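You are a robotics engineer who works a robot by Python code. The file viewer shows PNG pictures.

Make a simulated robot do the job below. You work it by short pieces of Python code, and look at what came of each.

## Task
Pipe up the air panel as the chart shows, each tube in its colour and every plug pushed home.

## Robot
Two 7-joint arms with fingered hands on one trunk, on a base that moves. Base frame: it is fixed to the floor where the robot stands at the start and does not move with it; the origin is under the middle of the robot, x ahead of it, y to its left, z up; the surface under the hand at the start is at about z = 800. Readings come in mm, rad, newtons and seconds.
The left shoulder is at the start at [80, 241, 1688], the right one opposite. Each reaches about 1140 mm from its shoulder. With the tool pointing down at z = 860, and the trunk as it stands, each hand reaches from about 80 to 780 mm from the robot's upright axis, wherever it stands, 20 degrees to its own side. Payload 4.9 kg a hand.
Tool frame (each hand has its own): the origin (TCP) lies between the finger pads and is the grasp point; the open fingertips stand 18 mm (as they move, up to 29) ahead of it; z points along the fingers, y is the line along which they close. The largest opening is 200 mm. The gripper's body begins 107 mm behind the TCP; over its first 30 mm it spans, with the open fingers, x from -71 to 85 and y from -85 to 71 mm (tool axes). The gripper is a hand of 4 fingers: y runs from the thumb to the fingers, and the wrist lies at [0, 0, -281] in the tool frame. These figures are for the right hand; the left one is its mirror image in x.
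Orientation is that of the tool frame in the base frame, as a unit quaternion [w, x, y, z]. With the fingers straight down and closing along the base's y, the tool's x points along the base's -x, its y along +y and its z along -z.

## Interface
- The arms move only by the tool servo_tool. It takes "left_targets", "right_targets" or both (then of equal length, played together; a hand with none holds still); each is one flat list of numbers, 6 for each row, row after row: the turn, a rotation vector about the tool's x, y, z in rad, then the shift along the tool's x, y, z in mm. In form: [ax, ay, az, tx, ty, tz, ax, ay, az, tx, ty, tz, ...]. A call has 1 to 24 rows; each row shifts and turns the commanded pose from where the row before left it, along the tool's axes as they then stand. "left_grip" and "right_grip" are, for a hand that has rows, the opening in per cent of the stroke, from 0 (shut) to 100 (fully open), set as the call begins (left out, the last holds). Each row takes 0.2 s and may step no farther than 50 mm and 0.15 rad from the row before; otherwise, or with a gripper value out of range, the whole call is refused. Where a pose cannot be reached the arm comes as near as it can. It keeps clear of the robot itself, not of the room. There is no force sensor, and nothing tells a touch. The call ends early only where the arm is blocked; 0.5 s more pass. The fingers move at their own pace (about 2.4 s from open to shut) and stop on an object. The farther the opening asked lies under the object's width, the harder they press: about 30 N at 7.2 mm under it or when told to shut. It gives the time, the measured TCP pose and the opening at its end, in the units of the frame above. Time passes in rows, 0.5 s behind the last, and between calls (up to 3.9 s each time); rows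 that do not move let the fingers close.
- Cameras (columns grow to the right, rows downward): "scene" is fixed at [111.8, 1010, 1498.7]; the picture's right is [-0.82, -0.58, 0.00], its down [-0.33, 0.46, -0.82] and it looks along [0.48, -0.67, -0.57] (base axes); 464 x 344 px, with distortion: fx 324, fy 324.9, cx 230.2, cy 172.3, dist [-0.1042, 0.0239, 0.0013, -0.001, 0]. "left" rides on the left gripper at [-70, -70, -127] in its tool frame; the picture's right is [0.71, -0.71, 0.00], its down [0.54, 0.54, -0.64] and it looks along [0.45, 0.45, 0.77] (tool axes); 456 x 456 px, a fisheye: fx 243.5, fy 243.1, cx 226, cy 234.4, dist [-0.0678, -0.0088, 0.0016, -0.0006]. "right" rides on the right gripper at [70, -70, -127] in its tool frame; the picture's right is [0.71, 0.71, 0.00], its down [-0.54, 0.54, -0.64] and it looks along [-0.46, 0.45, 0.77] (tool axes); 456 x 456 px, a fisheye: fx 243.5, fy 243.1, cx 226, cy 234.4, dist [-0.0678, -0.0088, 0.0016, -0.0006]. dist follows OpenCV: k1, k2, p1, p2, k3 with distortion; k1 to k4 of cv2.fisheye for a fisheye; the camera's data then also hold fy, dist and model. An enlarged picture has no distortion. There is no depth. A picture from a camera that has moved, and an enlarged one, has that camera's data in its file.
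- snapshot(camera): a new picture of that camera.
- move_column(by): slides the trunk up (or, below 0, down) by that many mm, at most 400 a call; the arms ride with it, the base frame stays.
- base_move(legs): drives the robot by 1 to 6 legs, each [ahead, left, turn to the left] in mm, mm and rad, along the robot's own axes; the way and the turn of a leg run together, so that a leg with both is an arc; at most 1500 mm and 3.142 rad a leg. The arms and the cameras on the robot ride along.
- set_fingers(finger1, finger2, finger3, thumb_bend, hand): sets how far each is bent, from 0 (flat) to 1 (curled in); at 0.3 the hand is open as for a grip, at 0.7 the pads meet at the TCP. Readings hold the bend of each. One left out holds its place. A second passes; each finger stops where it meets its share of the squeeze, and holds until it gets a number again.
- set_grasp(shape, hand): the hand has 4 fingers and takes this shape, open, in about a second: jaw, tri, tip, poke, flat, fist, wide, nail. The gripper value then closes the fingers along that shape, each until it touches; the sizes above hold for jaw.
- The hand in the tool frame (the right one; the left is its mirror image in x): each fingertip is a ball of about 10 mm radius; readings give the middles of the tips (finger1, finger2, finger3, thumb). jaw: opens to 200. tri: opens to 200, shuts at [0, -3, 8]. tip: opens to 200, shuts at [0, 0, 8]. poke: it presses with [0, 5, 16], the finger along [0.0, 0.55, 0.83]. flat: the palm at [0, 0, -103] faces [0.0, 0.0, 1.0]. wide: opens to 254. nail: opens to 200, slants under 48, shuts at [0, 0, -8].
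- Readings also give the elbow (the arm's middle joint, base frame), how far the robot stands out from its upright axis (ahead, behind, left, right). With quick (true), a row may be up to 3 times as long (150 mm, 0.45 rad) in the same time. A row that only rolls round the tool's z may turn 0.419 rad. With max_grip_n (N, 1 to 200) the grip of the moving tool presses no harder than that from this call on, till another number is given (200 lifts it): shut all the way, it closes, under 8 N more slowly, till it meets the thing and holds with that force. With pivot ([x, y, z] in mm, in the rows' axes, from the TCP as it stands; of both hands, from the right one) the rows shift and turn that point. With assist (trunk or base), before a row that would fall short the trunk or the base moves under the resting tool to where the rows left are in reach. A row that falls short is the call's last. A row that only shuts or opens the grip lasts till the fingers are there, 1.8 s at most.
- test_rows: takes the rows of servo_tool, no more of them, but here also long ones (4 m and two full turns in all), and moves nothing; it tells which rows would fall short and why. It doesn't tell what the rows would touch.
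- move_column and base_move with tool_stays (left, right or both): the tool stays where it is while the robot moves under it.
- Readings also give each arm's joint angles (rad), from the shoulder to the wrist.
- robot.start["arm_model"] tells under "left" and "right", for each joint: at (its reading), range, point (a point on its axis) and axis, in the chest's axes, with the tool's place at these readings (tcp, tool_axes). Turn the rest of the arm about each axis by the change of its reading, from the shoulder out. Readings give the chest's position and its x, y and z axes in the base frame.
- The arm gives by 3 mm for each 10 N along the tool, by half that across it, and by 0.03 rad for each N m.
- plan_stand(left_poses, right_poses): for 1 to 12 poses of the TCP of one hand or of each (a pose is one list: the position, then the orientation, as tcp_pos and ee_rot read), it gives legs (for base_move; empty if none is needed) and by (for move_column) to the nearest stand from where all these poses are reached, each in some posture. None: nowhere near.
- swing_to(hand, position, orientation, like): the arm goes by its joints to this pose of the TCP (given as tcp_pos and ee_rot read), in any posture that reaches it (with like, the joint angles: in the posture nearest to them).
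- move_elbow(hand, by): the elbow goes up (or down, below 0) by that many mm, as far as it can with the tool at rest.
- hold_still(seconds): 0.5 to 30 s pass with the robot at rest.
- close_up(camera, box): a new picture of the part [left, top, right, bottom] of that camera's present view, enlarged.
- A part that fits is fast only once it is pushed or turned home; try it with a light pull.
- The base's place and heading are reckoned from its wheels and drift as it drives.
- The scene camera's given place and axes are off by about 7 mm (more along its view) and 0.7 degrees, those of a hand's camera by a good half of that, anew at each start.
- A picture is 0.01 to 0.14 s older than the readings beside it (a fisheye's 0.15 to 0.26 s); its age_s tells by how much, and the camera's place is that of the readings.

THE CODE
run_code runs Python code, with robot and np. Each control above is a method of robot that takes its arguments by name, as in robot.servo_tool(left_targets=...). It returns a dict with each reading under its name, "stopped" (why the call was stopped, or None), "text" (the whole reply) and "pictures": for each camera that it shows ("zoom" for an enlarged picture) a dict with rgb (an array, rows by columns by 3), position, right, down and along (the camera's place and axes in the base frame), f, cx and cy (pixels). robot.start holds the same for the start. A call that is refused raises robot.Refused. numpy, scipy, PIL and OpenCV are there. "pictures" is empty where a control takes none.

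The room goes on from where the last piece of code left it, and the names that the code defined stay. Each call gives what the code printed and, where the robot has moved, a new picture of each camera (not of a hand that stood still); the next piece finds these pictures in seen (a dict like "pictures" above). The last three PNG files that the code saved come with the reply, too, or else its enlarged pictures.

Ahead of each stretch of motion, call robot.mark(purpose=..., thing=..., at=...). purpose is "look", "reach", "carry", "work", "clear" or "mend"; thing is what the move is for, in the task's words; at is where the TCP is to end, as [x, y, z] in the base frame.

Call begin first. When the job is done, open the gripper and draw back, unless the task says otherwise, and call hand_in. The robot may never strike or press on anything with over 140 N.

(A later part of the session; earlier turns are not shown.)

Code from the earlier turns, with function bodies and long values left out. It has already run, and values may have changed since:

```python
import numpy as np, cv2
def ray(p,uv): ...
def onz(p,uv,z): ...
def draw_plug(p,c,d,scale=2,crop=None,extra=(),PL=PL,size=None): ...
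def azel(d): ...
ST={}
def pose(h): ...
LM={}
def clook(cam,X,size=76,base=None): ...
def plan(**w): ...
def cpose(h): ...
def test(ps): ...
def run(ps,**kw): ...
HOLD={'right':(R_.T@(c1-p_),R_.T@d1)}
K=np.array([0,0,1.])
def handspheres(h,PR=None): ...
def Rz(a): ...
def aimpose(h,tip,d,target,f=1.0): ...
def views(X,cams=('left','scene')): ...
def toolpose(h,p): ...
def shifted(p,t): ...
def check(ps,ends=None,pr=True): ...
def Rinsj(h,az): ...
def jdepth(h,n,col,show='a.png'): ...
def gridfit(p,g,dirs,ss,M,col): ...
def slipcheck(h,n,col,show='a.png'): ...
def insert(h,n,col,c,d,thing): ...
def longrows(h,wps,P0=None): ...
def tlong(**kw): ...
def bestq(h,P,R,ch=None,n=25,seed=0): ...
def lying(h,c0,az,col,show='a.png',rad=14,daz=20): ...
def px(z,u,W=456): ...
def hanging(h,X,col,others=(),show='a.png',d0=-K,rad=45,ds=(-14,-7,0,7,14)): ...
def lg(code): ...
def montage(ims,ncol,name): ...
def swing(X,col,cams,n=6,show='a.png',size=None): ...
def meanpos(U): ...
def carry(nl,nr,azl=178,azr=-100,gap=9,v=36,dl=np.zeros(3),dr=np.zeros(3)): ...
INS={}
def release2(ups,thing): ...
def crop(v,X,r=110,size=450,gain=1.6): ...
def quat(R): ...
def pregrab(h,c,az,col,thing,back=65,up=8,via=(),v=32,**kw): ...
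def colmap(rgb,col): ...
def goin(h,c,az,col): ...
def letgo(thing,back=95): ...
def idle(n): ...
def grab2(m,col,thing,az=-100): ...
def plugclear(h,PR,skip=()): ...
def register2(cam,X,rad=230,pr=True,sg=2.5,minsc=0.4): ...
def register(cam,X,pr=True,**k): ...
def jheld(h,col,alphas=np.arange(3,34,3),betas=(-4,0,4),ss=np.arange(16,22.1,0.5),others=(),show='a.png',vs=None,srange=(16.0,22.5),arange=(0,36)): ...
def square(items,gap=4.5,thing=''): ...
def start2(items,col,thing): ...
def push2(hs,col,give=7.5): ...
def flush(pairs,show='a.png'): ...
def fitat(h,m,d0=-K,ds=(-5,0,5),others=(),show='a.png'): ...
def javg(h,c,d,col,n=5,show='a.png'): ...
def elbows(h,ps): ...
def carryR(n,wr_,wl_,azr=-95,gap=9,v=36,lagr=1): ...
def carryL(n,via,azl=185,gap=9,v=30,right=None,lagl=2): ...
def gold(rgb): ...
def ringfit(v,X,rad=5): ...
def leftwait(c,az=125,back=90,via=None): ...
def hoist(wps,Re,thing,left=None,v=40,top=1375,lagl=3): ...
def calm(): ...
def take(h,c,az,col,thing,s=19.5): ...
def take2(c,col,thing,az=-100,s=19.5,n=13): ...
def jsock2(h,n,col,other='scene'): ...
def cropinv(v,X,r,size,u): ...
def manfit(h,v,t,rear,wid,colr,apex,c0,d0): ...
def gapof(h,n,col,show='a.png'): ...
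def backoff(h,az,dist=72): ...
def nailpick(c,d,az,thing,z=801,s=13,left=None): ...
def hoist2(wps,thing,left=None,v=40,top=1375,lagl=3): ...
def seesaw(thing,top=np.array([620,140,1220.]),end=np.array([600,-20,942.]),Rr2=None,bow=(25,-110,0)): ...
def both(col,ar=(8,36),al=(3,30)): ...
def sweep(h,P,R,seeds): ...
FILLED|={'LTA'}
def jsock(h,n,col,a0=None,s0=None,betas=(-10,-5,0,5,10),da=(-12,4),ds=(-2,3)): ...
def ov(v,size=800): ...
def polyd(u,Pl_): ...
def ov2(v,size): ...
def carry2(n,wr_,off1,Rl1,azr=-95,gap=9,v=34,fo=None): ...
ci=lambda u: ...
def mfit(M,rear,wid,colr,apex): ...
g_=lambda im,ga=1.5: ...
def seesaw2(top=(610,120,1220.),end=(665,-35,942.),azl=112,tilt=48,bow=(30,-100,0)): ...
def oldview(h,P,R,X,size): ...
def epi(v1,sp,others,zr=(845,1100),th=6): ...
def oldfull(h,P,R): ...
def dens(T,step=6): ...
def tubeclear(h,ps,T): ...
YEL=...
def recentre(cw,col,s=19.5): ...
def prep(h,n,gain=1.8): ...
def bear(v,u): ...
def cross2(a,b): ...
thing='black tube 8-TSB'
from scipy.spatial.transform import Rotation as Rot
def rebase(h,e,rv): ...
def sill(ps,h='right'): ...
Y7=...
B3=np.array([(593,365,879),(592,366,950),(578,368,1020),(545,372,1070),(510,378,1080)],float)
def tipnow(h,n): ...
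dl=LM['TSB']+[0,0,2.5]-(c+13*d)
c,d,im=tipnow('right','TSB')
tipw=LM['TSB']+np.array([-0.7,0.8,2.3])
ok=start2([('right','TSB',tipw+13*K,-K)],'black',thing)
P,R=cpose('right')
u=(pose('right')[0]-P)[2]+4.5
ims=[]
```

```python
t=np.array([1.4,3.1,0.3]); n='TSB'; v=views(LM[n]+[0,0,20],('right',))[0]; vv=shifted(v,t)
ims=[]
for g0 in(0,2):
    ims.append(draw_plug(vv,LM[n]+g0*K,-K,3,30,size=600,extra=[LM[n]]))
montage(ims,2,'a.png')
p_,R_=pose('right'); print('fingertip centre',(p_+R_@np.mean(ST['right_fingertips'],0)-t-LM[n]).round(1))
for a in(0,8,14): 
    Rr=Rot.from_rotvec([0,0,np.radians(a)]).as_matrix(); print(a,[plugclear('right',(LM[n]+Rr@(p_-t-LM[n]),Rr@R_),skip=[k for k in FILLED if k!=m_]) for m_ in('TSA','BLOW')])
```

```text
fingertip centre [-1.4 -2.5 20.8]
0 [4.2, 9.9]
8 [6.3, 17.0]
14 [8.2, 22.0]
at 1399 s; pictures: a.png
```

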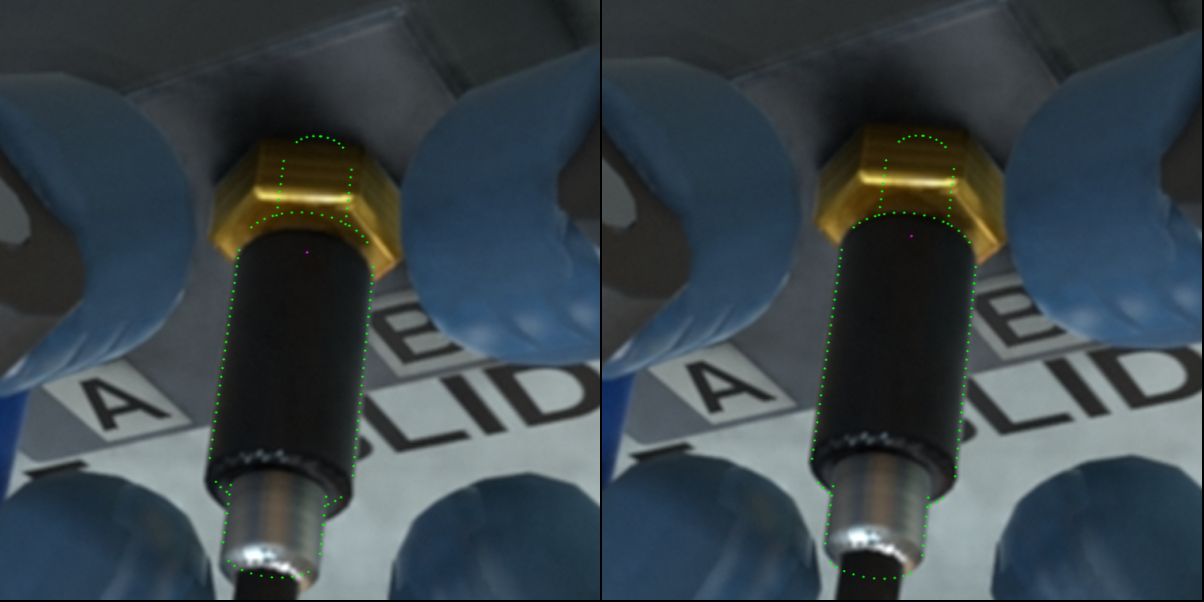

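```python
import inspect
import dis
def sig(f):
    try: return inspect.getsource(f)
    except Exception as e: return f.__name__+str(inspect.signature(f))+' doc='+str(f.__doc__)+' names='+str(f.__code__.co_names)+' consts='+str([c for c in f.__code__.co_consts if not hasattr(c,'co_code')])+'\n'
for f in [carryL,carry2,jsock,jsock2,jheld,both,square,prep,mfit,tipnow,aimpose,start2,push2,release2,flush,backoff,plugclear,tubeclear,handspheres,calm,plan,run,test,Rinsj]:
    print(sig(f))
print(INS)
print({k:(np.round(v,2) if not isinstance(v,(str,dict,type(None))) else v) for k,v in ST.items() if k!='text'})
```

```text
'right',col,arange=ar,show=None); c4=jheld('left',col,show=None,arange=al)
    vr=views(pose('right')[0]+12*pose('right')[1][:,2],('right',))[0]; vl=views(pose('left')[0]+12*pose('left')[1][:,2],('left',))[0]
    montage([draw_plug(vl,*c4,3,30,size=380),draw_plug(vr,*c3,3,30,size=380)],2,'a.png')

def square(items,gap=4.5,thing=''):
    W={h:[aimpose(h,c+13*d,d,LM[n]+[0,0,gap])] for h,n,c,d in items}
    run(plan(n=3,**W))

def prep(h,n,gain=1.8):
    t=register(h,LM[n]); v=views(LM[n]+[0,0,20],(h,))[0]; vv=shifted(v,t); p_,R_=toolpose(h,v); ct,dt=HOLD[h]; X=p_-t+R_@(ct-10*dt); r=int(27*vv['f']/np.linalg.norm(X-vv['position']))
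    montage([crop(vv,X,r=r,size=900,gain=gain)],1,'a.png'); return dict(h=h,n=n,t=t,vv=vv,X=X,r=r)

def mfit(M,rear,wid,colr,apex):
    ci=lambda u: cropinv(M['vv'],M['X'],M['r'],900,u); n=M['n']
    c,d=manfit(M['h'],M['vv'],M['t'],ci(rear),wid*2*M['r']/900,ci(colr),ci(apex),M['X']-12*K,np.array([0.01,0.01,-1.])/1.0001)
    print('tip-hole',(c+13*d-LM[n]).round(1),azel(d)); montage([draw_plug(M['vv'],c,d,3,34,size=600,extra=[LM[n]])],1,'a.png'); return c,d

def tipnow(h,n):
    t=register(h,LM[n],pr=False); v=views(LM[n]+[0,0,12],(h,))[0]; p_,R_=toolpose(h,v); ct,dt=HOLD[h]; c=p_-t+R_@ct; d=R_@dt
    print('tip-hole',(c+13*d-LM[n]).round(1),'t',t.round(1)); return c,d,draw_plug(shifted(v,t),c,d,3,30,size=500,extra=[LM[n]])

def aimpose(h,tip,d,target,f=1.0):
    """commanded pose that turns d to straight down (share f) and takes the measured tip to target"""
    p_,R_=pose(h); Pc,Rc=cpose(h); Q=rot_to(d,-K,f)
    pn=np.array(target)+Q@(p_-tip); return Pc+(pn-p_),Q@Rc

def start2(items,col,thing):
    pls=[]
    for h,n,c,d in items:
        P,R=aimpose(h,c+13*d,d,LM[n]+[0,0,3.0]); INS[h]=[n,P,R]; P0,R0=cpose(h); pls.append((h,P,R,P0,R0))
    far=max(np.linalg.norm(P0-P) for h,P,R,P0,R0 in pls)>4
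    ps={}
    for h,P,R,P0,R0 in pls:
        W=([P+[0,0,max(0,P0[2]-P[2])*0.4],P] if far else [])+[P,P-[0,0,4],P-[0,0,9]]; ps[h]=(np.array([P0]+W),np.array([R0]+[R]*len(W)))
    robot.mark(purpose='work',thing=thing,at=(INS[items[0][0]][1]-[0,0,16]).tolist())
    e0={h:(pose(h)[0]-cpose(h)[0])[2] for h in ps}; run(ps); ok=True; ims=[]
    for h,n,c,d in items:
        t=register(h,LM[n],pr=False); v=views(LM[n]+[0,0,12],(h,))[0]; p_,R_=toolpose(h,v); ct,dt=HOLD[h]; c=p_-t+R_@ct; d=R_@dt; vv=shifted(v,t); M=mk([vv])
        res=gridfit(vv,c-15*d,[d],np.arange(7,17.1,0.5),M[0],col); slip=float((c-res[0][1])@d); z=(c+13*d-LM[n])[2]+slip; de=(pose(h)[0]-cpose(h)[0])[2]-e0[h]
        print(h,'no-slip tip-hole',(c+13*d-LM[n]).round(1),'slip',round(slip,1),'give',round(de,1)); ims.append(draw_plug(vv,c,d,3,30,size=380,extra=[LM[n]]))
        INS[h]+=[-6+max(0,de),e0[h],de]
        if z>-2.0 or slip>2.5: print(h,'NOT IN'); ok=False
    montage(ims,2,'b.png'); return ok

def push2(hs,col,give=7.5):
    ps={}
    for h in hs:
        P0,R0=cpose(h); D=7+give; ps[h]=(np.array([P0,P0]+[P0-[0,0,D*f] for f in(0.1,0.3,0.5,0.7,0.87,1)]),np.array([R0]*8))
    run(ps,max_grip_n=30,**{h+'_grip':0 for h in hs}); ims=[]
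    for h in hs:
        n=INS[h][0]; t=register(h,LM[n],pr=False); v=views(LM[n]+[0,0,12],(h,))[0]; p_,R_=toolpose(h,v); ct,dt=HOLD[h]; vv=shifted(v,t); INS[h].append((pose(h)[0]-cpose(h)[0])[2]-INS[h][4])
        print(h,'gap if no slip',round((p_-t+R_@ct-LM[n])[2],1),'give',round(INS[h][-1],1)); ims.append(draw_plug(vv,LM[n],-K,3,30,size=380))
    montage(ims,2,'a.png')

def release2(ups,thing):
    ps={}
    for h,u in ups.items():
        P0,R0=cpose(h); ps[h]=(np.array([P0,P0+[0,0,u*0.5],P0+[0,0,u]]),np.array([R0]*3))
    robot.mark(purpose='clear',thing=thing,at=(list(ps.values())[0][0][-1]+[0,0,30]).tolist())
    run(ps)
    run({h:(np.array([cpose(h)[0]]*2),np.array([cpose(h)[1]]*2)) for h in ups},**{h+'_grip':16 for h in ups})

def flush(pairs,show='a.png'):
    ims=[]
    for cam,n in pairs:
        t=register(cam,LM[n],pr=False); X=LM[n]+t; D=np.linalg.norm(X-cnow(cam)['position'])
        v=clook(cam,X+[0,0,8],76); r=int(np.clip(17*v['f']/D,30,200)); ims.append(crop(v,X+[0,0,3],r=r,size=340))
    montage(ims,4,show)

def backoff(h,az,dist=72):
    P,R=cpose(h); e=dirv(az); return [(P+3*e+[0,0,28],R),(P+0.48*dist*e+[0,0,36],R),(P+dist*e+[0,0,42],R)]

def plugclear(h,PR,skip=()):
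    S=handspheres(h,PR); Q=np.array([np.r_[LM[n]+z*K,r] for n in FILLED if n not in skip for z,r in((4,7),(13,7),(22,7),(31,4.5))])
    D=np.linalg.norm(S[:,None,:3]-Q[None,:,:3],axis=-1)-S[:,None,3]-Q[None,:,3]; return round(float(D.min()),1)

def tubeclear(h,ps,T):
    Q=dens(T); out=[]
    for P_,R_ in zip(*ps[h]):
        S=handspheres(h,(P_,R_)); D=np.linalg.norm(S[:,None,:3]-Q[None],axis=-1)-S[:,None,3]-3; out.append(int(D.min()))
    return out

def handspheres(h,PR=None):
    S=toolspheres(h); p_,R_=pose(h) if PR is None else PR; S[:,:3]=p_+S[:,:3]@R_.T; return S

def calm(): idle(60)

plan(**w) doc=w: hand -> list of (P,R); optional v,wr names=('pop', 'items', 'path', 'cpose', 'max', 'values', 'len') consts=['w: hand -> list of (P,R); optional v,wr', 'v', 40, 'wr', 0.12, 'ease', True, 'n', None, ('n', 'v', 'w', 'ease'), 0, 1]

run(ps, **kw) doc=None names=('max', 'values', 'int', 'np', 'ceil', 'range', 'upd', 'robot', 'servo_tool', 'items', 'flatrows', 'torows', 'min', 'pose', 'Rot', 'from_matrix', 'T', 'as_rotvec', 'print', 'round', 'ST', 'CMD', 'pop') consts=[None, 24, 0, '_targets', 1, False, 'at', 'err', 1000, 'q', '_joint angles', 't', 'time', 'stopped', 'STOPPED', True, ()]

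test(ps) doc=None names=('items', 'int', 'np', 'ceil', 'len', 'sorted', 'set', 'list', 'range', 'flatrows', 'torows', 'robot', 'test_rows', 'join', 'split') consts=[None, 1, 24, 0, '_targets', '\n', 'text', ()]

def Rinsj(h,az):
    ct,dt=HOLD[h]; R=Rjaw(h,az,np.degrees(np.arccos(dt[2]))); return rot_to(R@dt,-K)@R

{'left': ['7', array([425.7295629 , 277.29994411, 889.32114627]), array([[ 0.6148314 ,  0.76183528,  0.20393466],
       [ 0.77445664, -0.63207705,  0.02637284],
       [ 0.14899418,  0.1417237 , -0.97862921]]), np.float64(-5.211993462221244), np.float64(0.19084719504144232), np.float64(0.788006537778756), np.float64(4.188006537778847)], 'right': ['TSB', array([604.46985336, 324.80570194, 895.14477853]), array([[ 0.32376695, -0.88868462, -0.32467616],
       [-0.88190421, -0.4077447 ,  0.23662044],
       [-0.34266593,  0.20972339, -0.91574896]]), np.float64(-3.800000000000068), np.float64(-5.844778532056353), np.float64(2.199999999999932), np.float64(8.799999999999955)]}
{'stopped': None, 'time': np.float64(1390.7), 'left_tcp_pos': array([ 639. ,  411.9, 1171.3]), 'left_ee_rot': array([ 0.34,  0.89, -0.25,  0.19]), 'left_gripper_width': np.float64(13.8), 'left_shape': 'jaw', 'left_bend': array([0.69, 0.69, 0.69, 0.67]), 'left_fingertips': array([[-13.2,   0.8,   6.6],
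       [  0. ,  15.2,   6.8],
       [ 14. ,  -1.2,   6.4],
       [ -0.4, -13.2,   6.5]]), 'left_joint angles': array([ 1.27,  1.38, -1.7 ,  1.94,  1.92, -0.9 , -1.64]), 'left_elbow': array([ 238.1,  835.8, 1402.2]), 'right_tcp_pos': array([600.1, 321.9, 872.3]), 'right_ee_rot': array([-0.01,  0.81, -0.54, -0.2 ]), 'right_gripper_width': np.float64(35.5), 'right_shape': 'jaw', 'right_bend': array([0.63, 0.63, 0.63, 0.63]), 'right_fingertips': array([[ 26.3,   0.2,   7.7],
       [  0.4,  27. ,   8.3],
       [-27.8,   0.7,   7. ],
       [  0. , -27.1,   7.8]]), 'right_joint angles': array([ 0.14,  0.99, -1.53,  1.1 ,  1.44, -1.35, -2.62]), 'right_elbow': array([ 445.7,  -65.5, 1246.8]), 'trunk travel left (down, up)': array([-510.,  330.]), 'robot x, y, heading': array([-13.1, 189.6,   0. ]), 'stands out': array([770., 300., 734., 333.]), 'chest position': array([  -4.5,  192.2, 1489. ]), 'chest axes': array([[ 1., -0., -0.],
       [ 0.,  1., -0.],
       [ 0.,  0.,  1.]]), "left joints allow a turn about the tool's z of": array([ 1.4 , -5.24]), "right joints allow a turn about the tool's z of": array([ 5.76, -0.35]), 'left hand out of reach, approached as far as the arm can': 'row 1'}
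at 1399 s; pictures: none, as the robot has not moved
```

```python
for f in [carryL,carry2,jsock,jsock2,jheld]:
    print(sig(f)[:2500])
vs=robot.snapshot(camera='scene')['pictures']['scene']; vr=robot.snapshot(camera='right')['pictures']['right']; vl=robot.snapshot(camera='left')['pictures']['left']
from PIL import Image
ims=[cv2.resize(vs['rgb'],(928,688),interpolation=cv2.INTER_CUBIC)]
Image.fromarray(ims[0]).save('s.png')
montage([cv2.resize(vl['rgb'],(800,800),interpolation=cv2.INTER_CUBIC),cv2.resize(vr['rgb'],(800,800),interpolation=cv2.INTER_CUBIC)],2,'b.png')
v=views(LM['TSB']+[0,0,14],('right',))[0]; t=np.array([1.4,3.1,0.3])
montage([draw_plug(shifted(v,t),LM['TSB']+g*K,-K,3,30,size=600) for g in (0,2)],2,'a.png')
```

```text
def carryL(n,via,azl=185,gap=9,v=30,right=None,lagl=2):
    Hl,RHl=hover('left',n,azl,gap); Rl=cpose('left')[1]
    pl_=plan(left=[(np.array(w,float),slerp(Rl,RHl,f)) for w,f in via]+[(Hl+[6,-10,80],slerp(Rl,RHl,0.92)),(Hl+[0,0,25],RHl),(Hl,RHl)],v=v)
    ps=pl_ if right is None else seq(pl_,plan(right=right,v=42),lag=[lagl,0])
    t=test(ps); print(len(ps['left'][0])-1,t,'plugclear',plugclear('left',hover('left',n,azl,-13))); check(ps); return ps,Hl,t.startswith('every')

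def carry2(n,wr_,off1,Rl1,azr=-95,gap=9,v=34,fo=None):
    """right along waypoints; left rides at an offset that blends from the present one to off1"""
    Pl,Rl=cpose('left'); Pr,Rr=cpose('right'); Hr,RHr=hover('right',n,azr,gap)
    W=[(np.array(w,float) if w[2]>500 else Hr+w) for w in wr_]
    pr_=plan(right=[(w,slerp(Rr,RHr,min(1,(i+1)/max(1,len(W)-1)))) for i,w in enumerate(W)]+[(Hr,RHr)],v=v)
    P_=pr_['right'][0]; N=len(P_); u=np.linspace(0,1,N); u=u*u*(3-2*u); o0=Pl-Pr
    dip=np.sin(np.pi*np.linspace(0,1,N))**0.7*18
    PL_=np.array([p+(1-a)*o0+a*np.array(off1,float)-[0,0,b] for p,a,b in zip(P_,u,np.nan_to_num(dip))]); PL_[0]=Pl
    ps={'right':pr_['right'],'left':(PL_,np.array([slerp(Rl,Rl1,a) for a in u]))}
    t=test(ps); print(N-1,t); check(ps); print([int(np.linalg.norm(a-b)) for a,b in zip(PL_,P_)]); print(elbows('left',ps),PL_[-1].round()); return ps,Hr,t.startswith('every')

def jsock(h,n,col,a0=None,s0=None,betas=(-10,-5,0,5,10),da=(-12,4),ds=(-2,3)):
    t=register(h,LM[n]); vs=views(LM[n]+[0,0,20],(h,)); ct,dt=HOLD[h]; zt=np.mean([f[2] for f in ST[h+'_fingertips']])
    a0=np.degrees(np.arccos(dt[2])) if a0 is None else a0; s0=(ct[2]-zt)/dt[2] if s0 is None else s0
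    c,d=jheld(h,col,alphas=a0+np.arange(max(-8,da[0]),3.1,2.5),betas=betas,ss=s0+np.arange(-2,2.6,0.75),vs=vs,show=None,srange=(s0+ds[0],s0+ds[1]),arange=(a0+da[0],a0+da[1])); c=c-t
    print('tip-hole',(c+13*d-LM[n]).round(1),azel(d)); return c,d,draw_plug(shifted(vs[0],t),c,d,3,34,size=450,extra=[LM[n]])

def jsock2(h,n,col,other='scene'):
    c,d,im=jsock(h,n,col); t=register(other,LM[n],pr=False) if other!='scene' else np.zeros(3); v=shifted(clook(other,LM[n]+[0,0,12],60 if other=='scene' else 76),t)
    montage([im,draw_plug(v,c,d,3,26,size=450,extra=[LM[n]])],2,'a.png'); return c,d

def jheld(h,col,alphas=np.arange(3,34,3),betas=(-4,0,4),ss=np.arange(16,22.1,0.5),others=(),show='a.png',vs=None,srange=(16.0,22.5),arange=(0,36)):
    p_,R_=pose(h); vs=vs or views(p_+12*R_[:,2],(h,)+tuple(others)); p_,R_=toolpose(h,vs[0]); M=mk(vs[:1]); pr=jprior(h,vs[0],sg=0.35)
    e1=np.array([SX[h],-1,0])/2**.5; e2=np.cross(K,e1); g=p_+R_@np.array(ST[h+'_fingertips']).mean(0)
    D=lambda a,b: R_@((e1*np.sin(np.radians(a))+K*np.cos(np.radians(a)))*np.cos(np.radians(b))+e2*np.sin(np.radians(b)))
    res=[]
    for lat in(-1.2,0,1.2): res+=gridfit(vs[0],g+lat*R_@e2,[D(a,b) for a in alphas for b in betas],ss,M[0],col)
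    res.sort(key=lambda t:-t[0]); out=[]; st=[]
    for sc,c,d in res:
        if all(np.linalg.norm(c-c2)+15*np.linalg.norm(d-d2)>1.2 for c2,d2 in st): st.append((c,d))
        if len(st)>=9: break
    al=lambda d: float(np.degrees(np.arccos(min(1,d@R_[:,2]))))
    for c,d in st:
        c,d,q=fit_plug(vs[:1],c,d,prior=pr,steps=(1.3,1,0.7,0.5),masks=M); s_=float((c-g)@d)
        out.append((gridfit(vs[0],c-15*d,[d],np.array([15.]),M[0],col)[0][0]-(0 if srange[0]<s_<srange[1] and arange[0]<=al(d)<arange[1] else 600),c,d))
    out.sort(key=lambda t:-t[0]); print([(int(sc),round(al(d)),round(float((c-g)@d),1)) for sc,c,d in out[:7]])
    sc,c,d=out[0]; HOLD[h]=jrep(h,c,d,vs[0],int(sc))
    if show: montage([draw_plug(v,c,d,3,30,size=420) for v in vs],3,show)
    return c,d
at 1407 s; pictures: s.png, b.png, a.png
```

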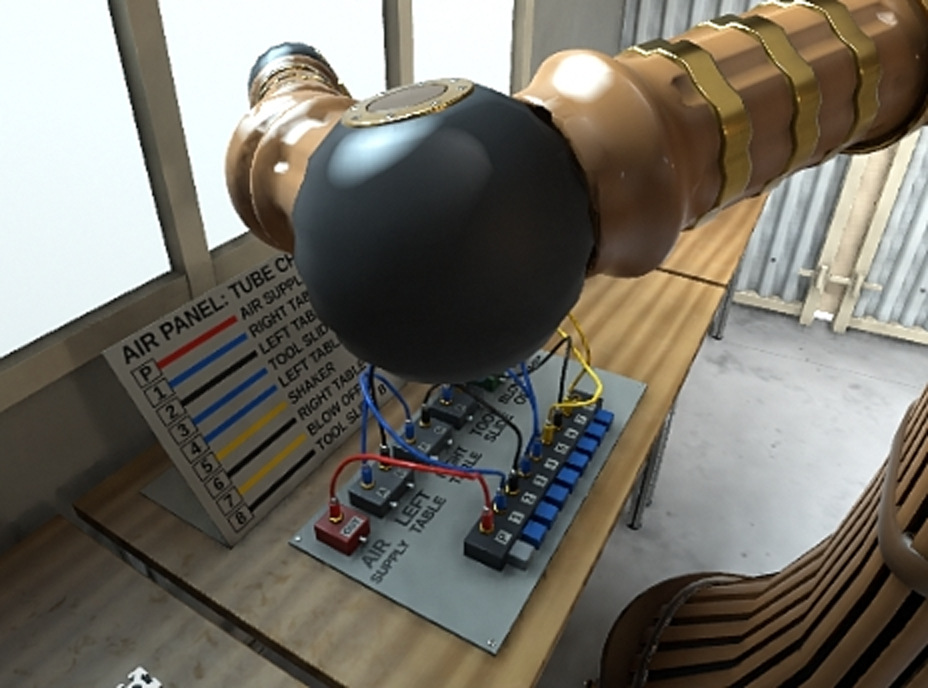

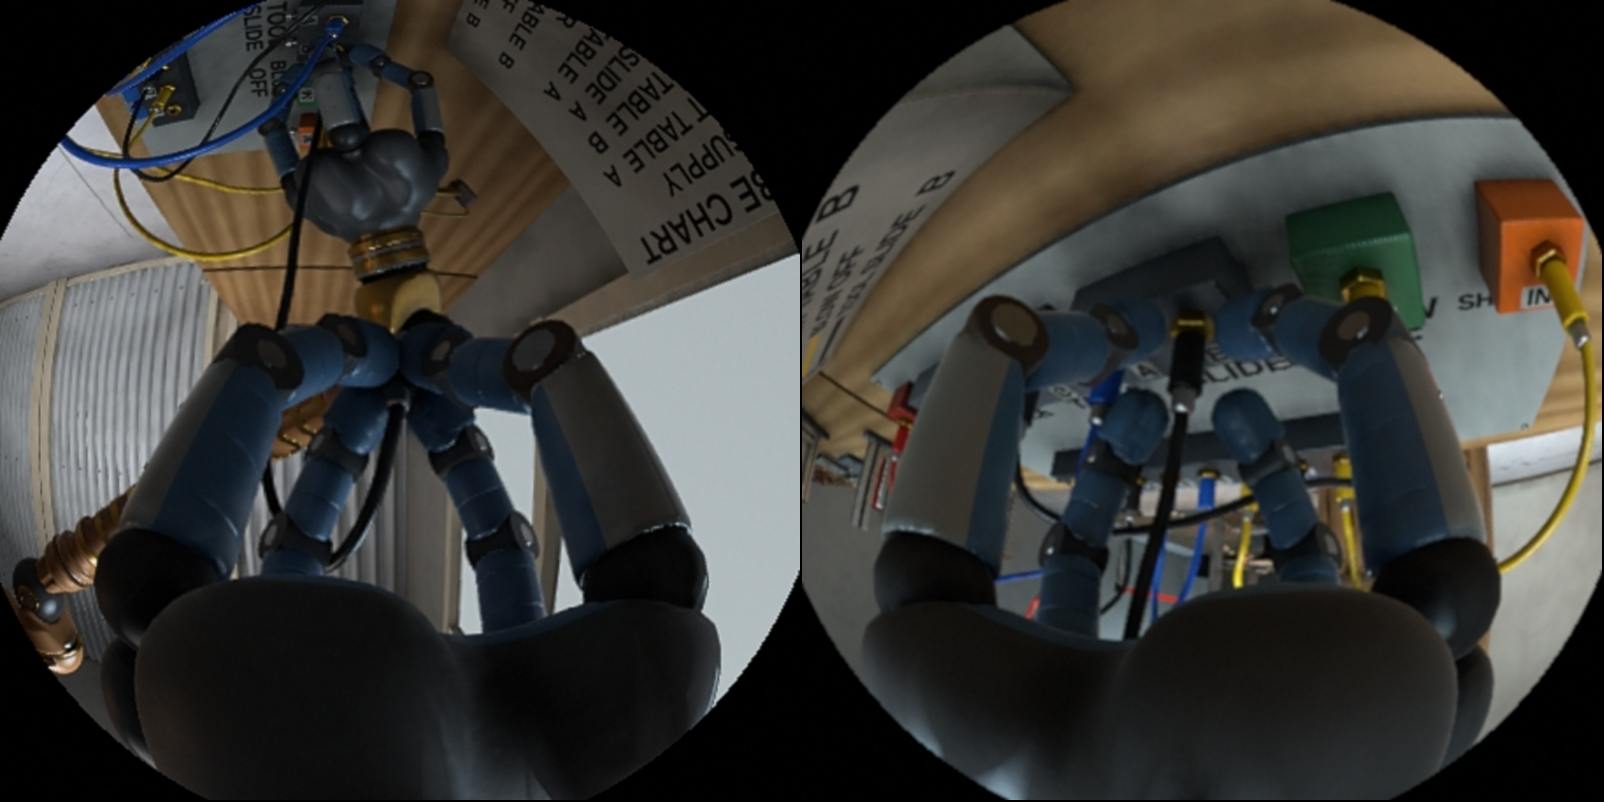

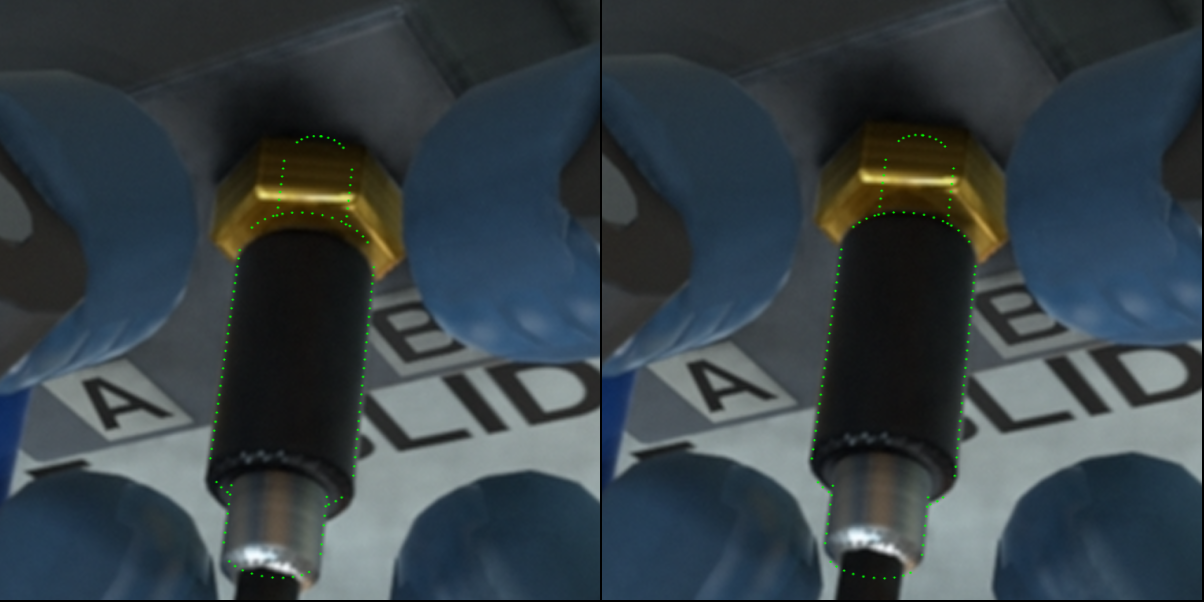

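```python
p_,R_=pose('right'); Pc,Rc=cpose('right'); t=np.array([1.4,3.1,0.3])
g=p_+R_@np.array(ST['right_fingertips']).mean(0); print('cmd',Pc.round(1),'meas',p_.round(1),'tip centre - socket',(g-t-LM['TSB']).round(1))
Q=Rz(8); gt=np.r_[(LM['TSB']+t)[:2],g[2]]
pn=gt+Q@(p_-g); Pn=Pc+(pn-p_); Rn=Q@Rc
print(Pn.round(1),'clear now',plugclear('right',(p_-t,R_)),'then',plugclear('right',(pn-t,Q@R_)))
ps=plan(n=3,right=[(Pn,Rn)]); print(test(ps))
```

```text
cmd [604.5 324.8 878.6] meas [600.1 321.9 872.3] tip centre - socket [-1.4 -2.5 20.8]
[606.1 327.7 878.6] clear now 4.2 then 3.5
every row is in reach
at 1411 s; pictures: scene
```

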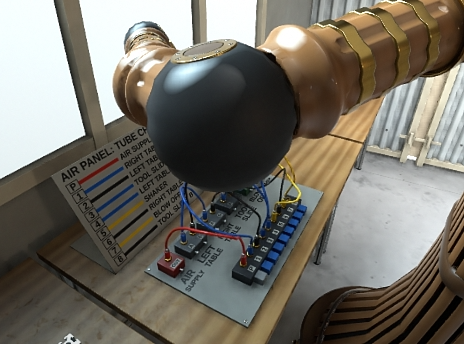

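```python
for a in (0,4,8,12):
    Q=Rz(a); pn=gt+Q@(p_-g); print(a,plugclear('right',(pn-t,Q@R_)),plugclear('right',(pn-t-[0,0,3],Q@R_)))
Q=Rz(8); pn=gt+Q@(p_-g); Pn=Pc+(pn-p_); Rn=Q@Rc
robot.mark(purpose='mend',thing='black tube 8-TSB: plug in TOOL SLIDE B',at=(pn-[0,0,2]).tolist())
e_free=pose('right')[0]-cpose('right')[0]
run(plan(n=3,right=[(Pn,Rn)]))
e1=pose('right')[0]-cpose('right')[0]; print('free offsets',e_free.round(1),e1.round(1))
p1,R1=pose('right'); print('tip centre - socket',(p1+R1@np.array(ST['right_fingertips']).mean(0)-t-LM['TSB']).round(1))
v=views(LM['TSB']+[0,0,14],('right',))[0]
montage([draw_plug(shifted(v,t),LM['TSB']+2*K,-K,3,34,size=600)],2,'a.png')
```

```text
0 1.5 0.4
4 2.4 1.2
8 3.5 2.3
12 4.9 3.7
right at [602.4 324.7 873.8] err [-3.7 -3.  -4.8] [-1.  5.  0.] q [0.082, 1.005, -1.513, 1.021, 1.47, -1.388, -2.779] t 1413.0
free offsets [-4.4 -2.9 -6.3] [-3.7 -3.  -4.8]
tip centre - socket [ 0.5 -0.1 21.9]
at 1414 s; pictures: scene, right, a.png
```

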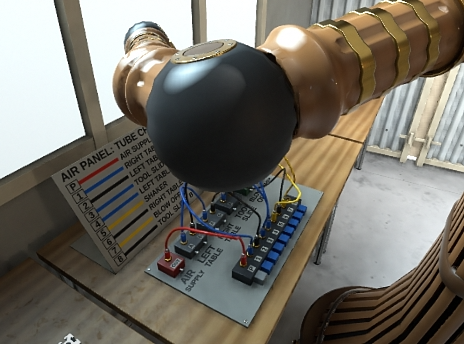

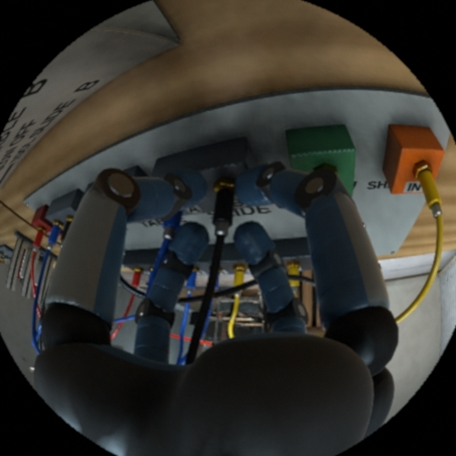

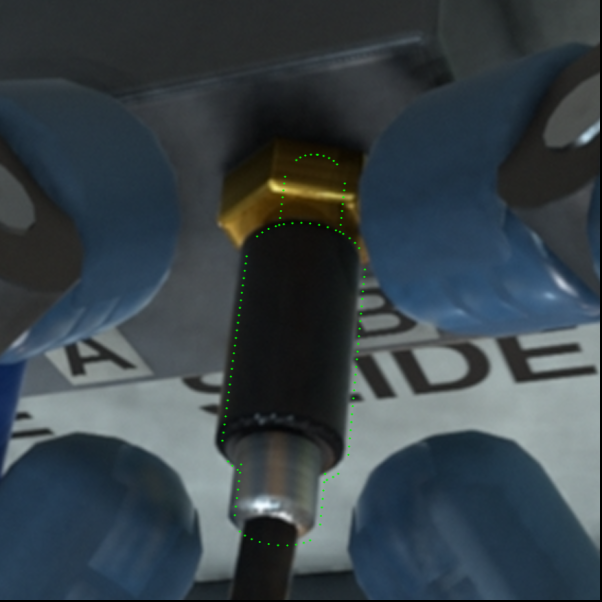

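```python
print(ST['right_fingertips'],ST['right_bend'])
p1,R1=pose('right')
for f in ST['right_fingertips']: print((p1+R1@np.array(f)-t-LM['TSB']).round(1))
v=robot.close_up(camera='right',box=[130,110,400,300])['pictures']['zoom']
Image.fromarray(g_(v['rgb']) if True else v['rgb']).resize((1080,760)).save('a.png')
print(azel(R1[:,2]))
```

```text
[[26.3, 0.2, 7.7], [0.4, 27.0, 8.3], [-27.5, 1.0, 8.7], [0.0, -27.1, 7.8]] [0.63, 0.63, 0.63, 0.63]
[ 12.4 -22.1  13.2]
[-21.3 -14.6  27.3]
[-12.4  22.3  31. ]
[23.2 14.1 16.3]
(152.4, -66.1)
at 1419 s; pictures: a.png
```

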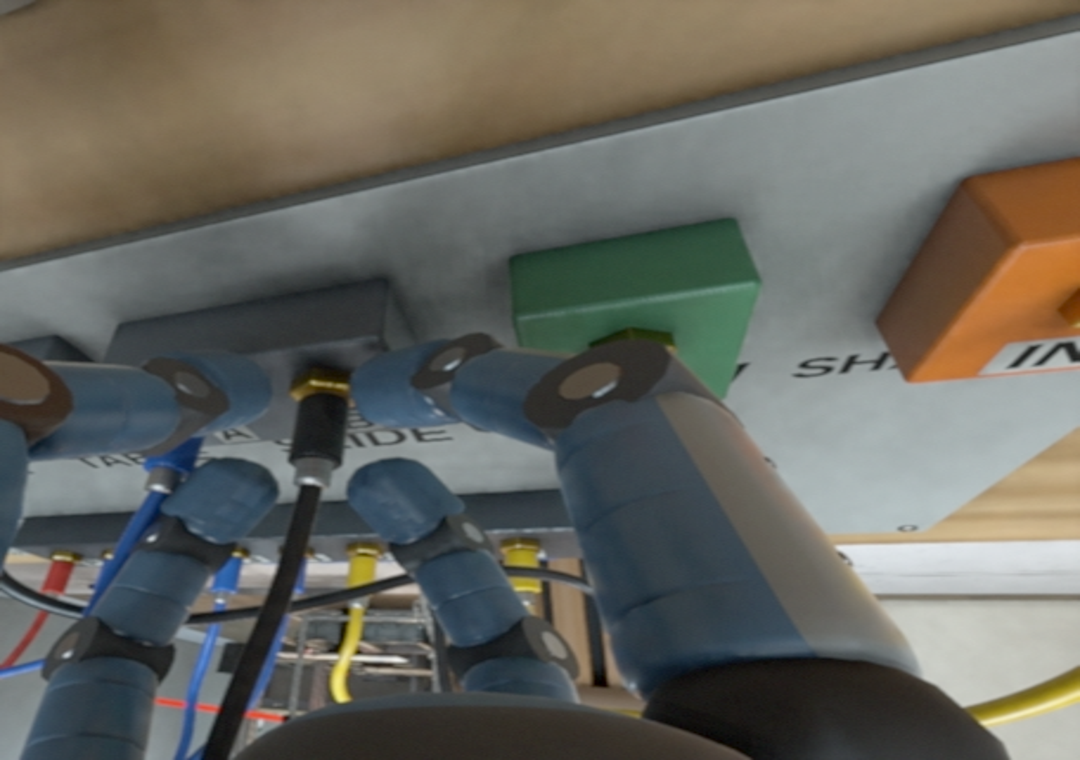

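```python
P0,R0=cpose('right'); e1=pose('right')[0]-P0
run({'right':(np.array([P0]*3),np.array([R0]*3))},right_grip=0,max_grip_n=30)
print('offset change',(pose('right')[0]-P0-e1).round(1),ST['right_fingertips'],ST['right_gripper_width'])
p1,R1=pose('right'); print('tip centre - socket',(p1+R1@np.array(ST['right_fingertips']).mean(0)-t-LM['TSB']).round(1))
v=views(LM['TSB']+[0,0,14],('right',))[0]
montage([draw_plug(shifted(v,t),LM['TSB']+2*K,-K,3,34,size=600)],2,'a.png')
```

```text
right at [602.7 323.7 873.3] err [-3.4 -4.  -5.3] [-3.  1.  3.] q [0.08, 1.007, -1.515, 1.021, 1.468, -1.388, -2.777] t 1424.6
offset change [ 0.3 -1.  -0.5] [[14.2, 0.1, 8.2], [-0.4, 15.3, 9.2], [-14.0, -1.3, 7.5], [0.1, -12.0, 8.0]] 7.6
tip centre - socket [ 0.6 -1.4 21.3]
at 1426 s; pictures: scene, right, a.png
```

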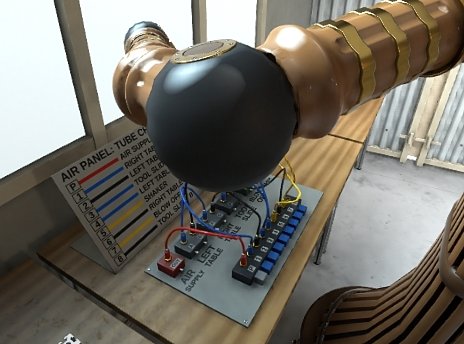

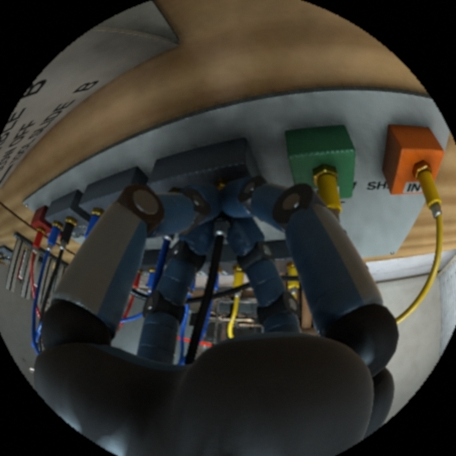

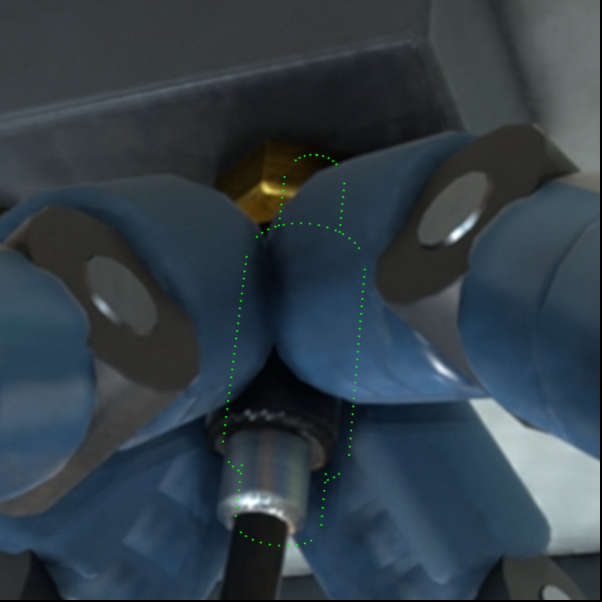

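```python
P0,R0=cpose('right'); z0=pose('right')[0].copy()
a=P0+[0.3,-1.7,0]; dd=np.array([-1.6,0.85,-12.0])
robot.mark(purpose='work',thing='black tube 8-TSB: push plug home in TOOL SLIDE B',at=(z0-[0,0,3]).tolist())
W=[P0,a]+[a+f*dd for f in(0.15,0.35,0.55,0.75,0.9,1)]
run({'right':(np.array(W),np.array([R0]*len(W)))},right_grip=0,max_grip_n=30)
print('moved',(pose('right')[0]-z0).round(1),'give',(pose('right')[0]-cpose('right')[0]-e1).round(1),ST['right_fingertips'])
v=views(LM['TSB']+[0,0,14],('right',))[0]
montage([draw_plug(shifted(v,t),LM['TSB']+g*K,-K,3,34,size=600) for g in(0,2)],2,'a.png')
```

```text
right at [603.5 323.7 870.5] err [-1.3 -3.1  3.9] [-0.  2.  3.] q [0.073, 1.002, -1.508, 1.002, 1.466, -1.384, -2.791] t 1428.0
moved [ 0.8  0.  -2.8] give [ 2.4 -0.2  8.7] [[13.7, 0.2, 8.4], [-1.3, 15.3, 9.1], [-13.9, 0.2, 7.1], [-0.2, -10.9, 7.0]]
at 1429 s; pictures: scene, a.png
```

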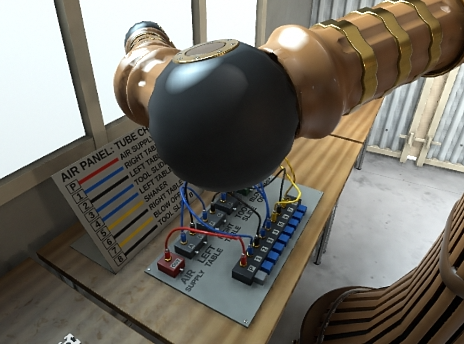

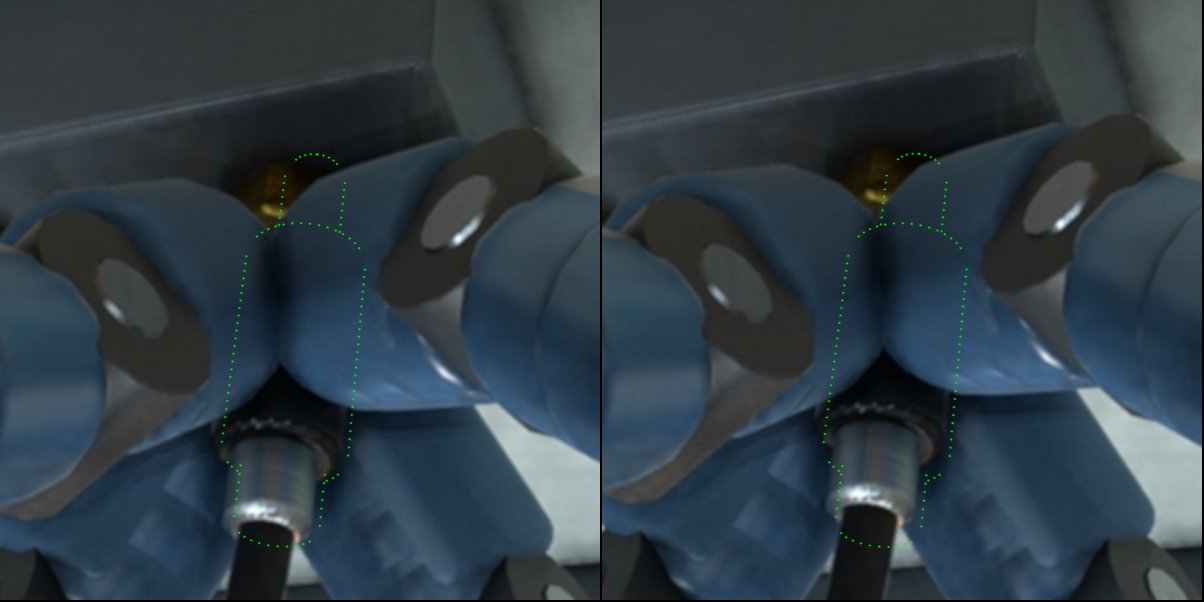

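```python
P0,R0=cpose('right'); u=np.array([1.8,-0.2,7.0])
robot.mark(purpose='clear',thing='black tube 8-TSB',at=(pose('right')[0]+[0,0,2]).tolist())
run({'right':(np.array([P0,P0+u/2,P0+u]),np.array([R0]*3))})
run({'right':(np.array([cpose('right')[0]]*2),np.array([R0]*2))},right_grip=15)
v=views(LM['TSB']+[0,0,14],('right',))[0]
montage([draw_plug(shifted(v,t),LM['TSB']+g*K,-K,3,30,size=600) for g in(0,2)],2,'a.png')
```

```text
right at [603.4 323.7 871. ] err [-3.2 -2.9 -2.6] [-2.  3.  3.] q [0.075, 1.002, -1.508, 1.011, 1.463, -1.388, -2.782] t 1430.7
right at [604.2 323.7 868.8] err [-2.4 -2.9 -4.8] [-2.  3.  1.] q [0.075, 0.998, -1.508, 1.007, 1.463, -1.386, -2.787] t 1432.3
at 1434 s; pictures: scene, right, a.png
```

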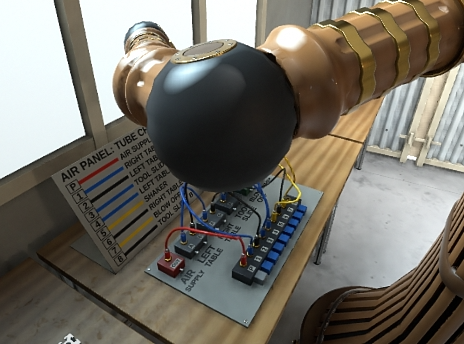

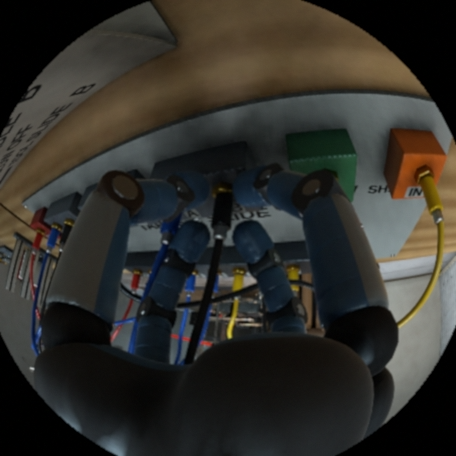

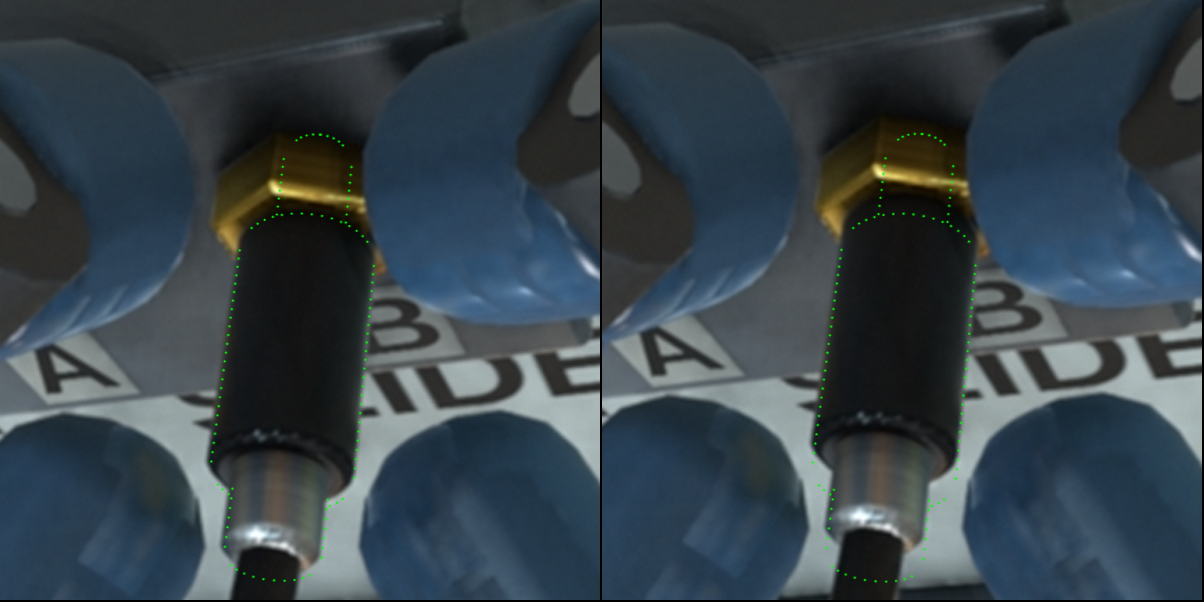

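```python
FILLED.add('TSB')
rebase('right',(-2.4,-2.9,-4.8),(0,0,0)) if False else None
P0,R0=cpose('right'); e=pose('right')[0]-P0-t
W=backoff('right',-26)+[(np.array([705,200,965.]),R0),(np.array([740,70,1000.]),Rz(-20)@R0)]
ps=plan(right=W,v=34); print(test(ps))
pe={'right':(ps['right'][0]+e,ps['right'][1])}
print([plugclear('right',(p,r)) for p,r in zip(*pe['right'])])
for nm,T in (('Y7',Y7),('YEL',YEL),('B3',B3)): print(nm,tubeclear('right',pe,T))
print(ps['right'][0].round()); check(ps)
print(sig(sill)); print(elbows('right',ps))
```

```text
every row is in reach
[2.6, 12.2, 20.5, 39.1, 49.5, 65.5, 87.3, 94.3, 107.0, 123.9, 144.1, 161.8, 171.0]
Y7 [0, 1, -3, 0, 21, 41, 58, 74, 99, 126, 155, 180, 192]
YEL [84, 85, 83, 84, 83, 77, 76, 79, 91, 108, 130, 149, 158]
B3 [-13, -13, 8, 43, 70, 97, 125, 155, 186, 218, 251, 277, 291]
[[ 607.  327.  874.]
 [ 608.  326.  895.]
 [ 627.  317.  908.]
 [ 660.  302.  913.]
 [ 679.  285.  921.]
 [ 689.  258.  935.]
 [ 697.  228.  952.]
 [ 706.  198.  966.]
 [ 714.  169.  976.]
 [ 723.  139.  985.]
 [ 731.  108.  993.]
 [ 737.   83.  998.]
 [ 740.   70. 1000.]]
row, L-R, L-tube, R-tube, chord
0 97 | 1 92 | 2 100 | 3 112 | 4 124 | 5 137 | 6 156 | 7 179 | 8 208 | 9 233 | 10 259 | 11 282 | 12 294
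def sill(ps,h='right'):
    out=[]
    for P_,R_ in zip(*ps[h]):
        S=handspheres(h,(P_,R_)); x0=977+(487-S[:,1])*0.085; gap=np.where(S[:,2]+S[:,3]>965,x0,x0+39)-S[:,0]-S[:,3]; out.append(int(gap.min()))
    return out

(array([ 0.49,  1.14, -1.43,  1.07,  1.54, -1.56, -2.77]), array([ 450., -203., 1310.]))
at 1438 s; pictures: scene
```

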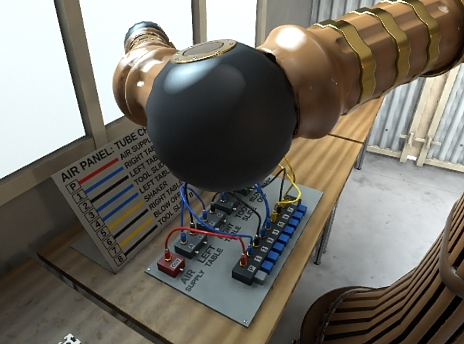

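```python
for az in(-26,-18,-10,-2):
    ps=plan(right=backoff('right',az),n=8); pe={'right':(ps['right'][0]+e,ps['right'][1])}
    print(az,[plugclear('right',(p,r)) for p,r in zip(*pe['right'])],tubeclear('right',pe,Y7),tubeclear('right',pe,B3))
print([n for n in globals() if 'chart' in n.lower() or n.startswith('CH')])
```

```text
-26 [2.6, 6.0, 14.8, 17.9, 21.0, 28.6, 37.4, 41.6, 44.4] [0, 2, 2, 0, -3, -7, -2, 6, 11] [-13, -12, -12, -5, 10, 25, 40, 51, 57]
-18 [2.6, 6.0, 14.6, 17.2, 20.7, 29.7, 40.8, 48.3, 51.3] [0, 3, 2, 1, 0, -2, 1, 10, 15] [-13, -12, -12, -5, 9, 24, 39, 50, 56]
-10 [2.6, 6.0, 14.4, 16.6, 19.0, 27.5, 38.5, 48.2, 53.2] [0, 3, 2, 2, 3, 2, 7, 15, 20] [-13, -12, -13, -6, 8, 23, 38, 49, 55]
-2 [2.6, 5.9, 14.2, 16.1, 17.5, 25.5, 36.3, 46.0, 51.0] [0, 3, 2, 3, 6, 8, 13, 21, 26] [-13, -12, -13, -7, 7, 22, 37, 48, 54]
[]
at 1438 s; pictures: none, as the robot has not moved
```

```python
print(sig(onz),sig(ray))
b=onz(vs,(116,273.5),800); print('chart bottom-left',np.round(b))
o=vs['position']; dr=ray(vs,(52.5,177.5)); dr=dr[1] if isinstance(dr,tuple) else dr
for z in(950,1000,1050,1100): print(z,(o+dr*(z-o[2])/dr[2]).round())
```

```text
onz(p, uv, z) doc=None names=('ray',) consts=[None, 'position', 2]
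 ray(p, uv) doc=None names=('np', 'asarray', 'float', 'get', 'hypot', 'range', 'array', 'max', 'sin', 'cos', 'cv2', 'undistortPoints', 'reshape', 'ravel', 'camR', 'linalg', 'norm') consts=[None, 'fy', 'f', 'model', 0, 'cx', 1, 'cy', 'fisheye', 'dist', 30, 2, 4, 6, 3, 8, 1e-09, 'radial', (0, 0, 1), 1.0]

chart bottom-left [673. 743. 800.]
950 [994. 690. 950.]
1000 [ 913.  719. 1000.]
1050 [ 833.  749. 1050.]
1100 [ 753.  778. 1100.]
at 1438 s; pictures: none, as the robot has not moved
```

```python
P0,R0=cpose('right')
def chartclear(h,ps):
    out=[]
    for P_,R_ in zip(*ps[h]):
        S=handspheres(h,(P_,R_)); xf=673+(743-S[:,1])*0.09+(S[:,2]-800)*0.45
        d=np.maximum.reduce([(xf-S[:,0])*0.91,333-S[:,1],S[:,2]-1090])-S[:,3]; out.append(int(d.min()))
    return out
W=[(P0+[2,0,28],R0),(P0+[30,-6,36],R0),(P0+[56,-18,42],R0)]
ps=plan(right=W,n=6); pe={'right':(ps['right'][0]+e,ps['right'][1])}
print([plugclear('right',(p,r)) for p,r in zip(*pe['right'])],tubeclear('right',pe,Y7),chartclear('right',pe))
if min(chartclear('right',pe))>8:
    robot.mark(purpose='clear',thing='black tube 8-TSB',at=(W[-1][0]+e).tolist()); run(ps)
    vl=robot.snapshot(camera='left')['pictures']['left']; vr=robot.snapshot(camera='right')['pictures']['right']
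    montage([cv2.resize(g_(x['rgb']),(900,900),interpolation=cv2.INTER_CUBIC) for x in(vl,vr)],2,'b.png')
```

```text
[2.6, 6.7, 15.0, 17.0, 25.4, 39.1, 45.3] [0, 2, 2, 3, 2, 2, 5] [45, 45, 45, 47, 43, 31, 26]
right at [659.2 306.7 912.5] err [-3.4 -1.9 -3.1] [-2.  3.  3.] q [0.035, 1.073, -1.443, 0.869, 1.51, -1.454, -2.892] t 1440.3
at 1441 s; pictures: scene, right, b.png
```

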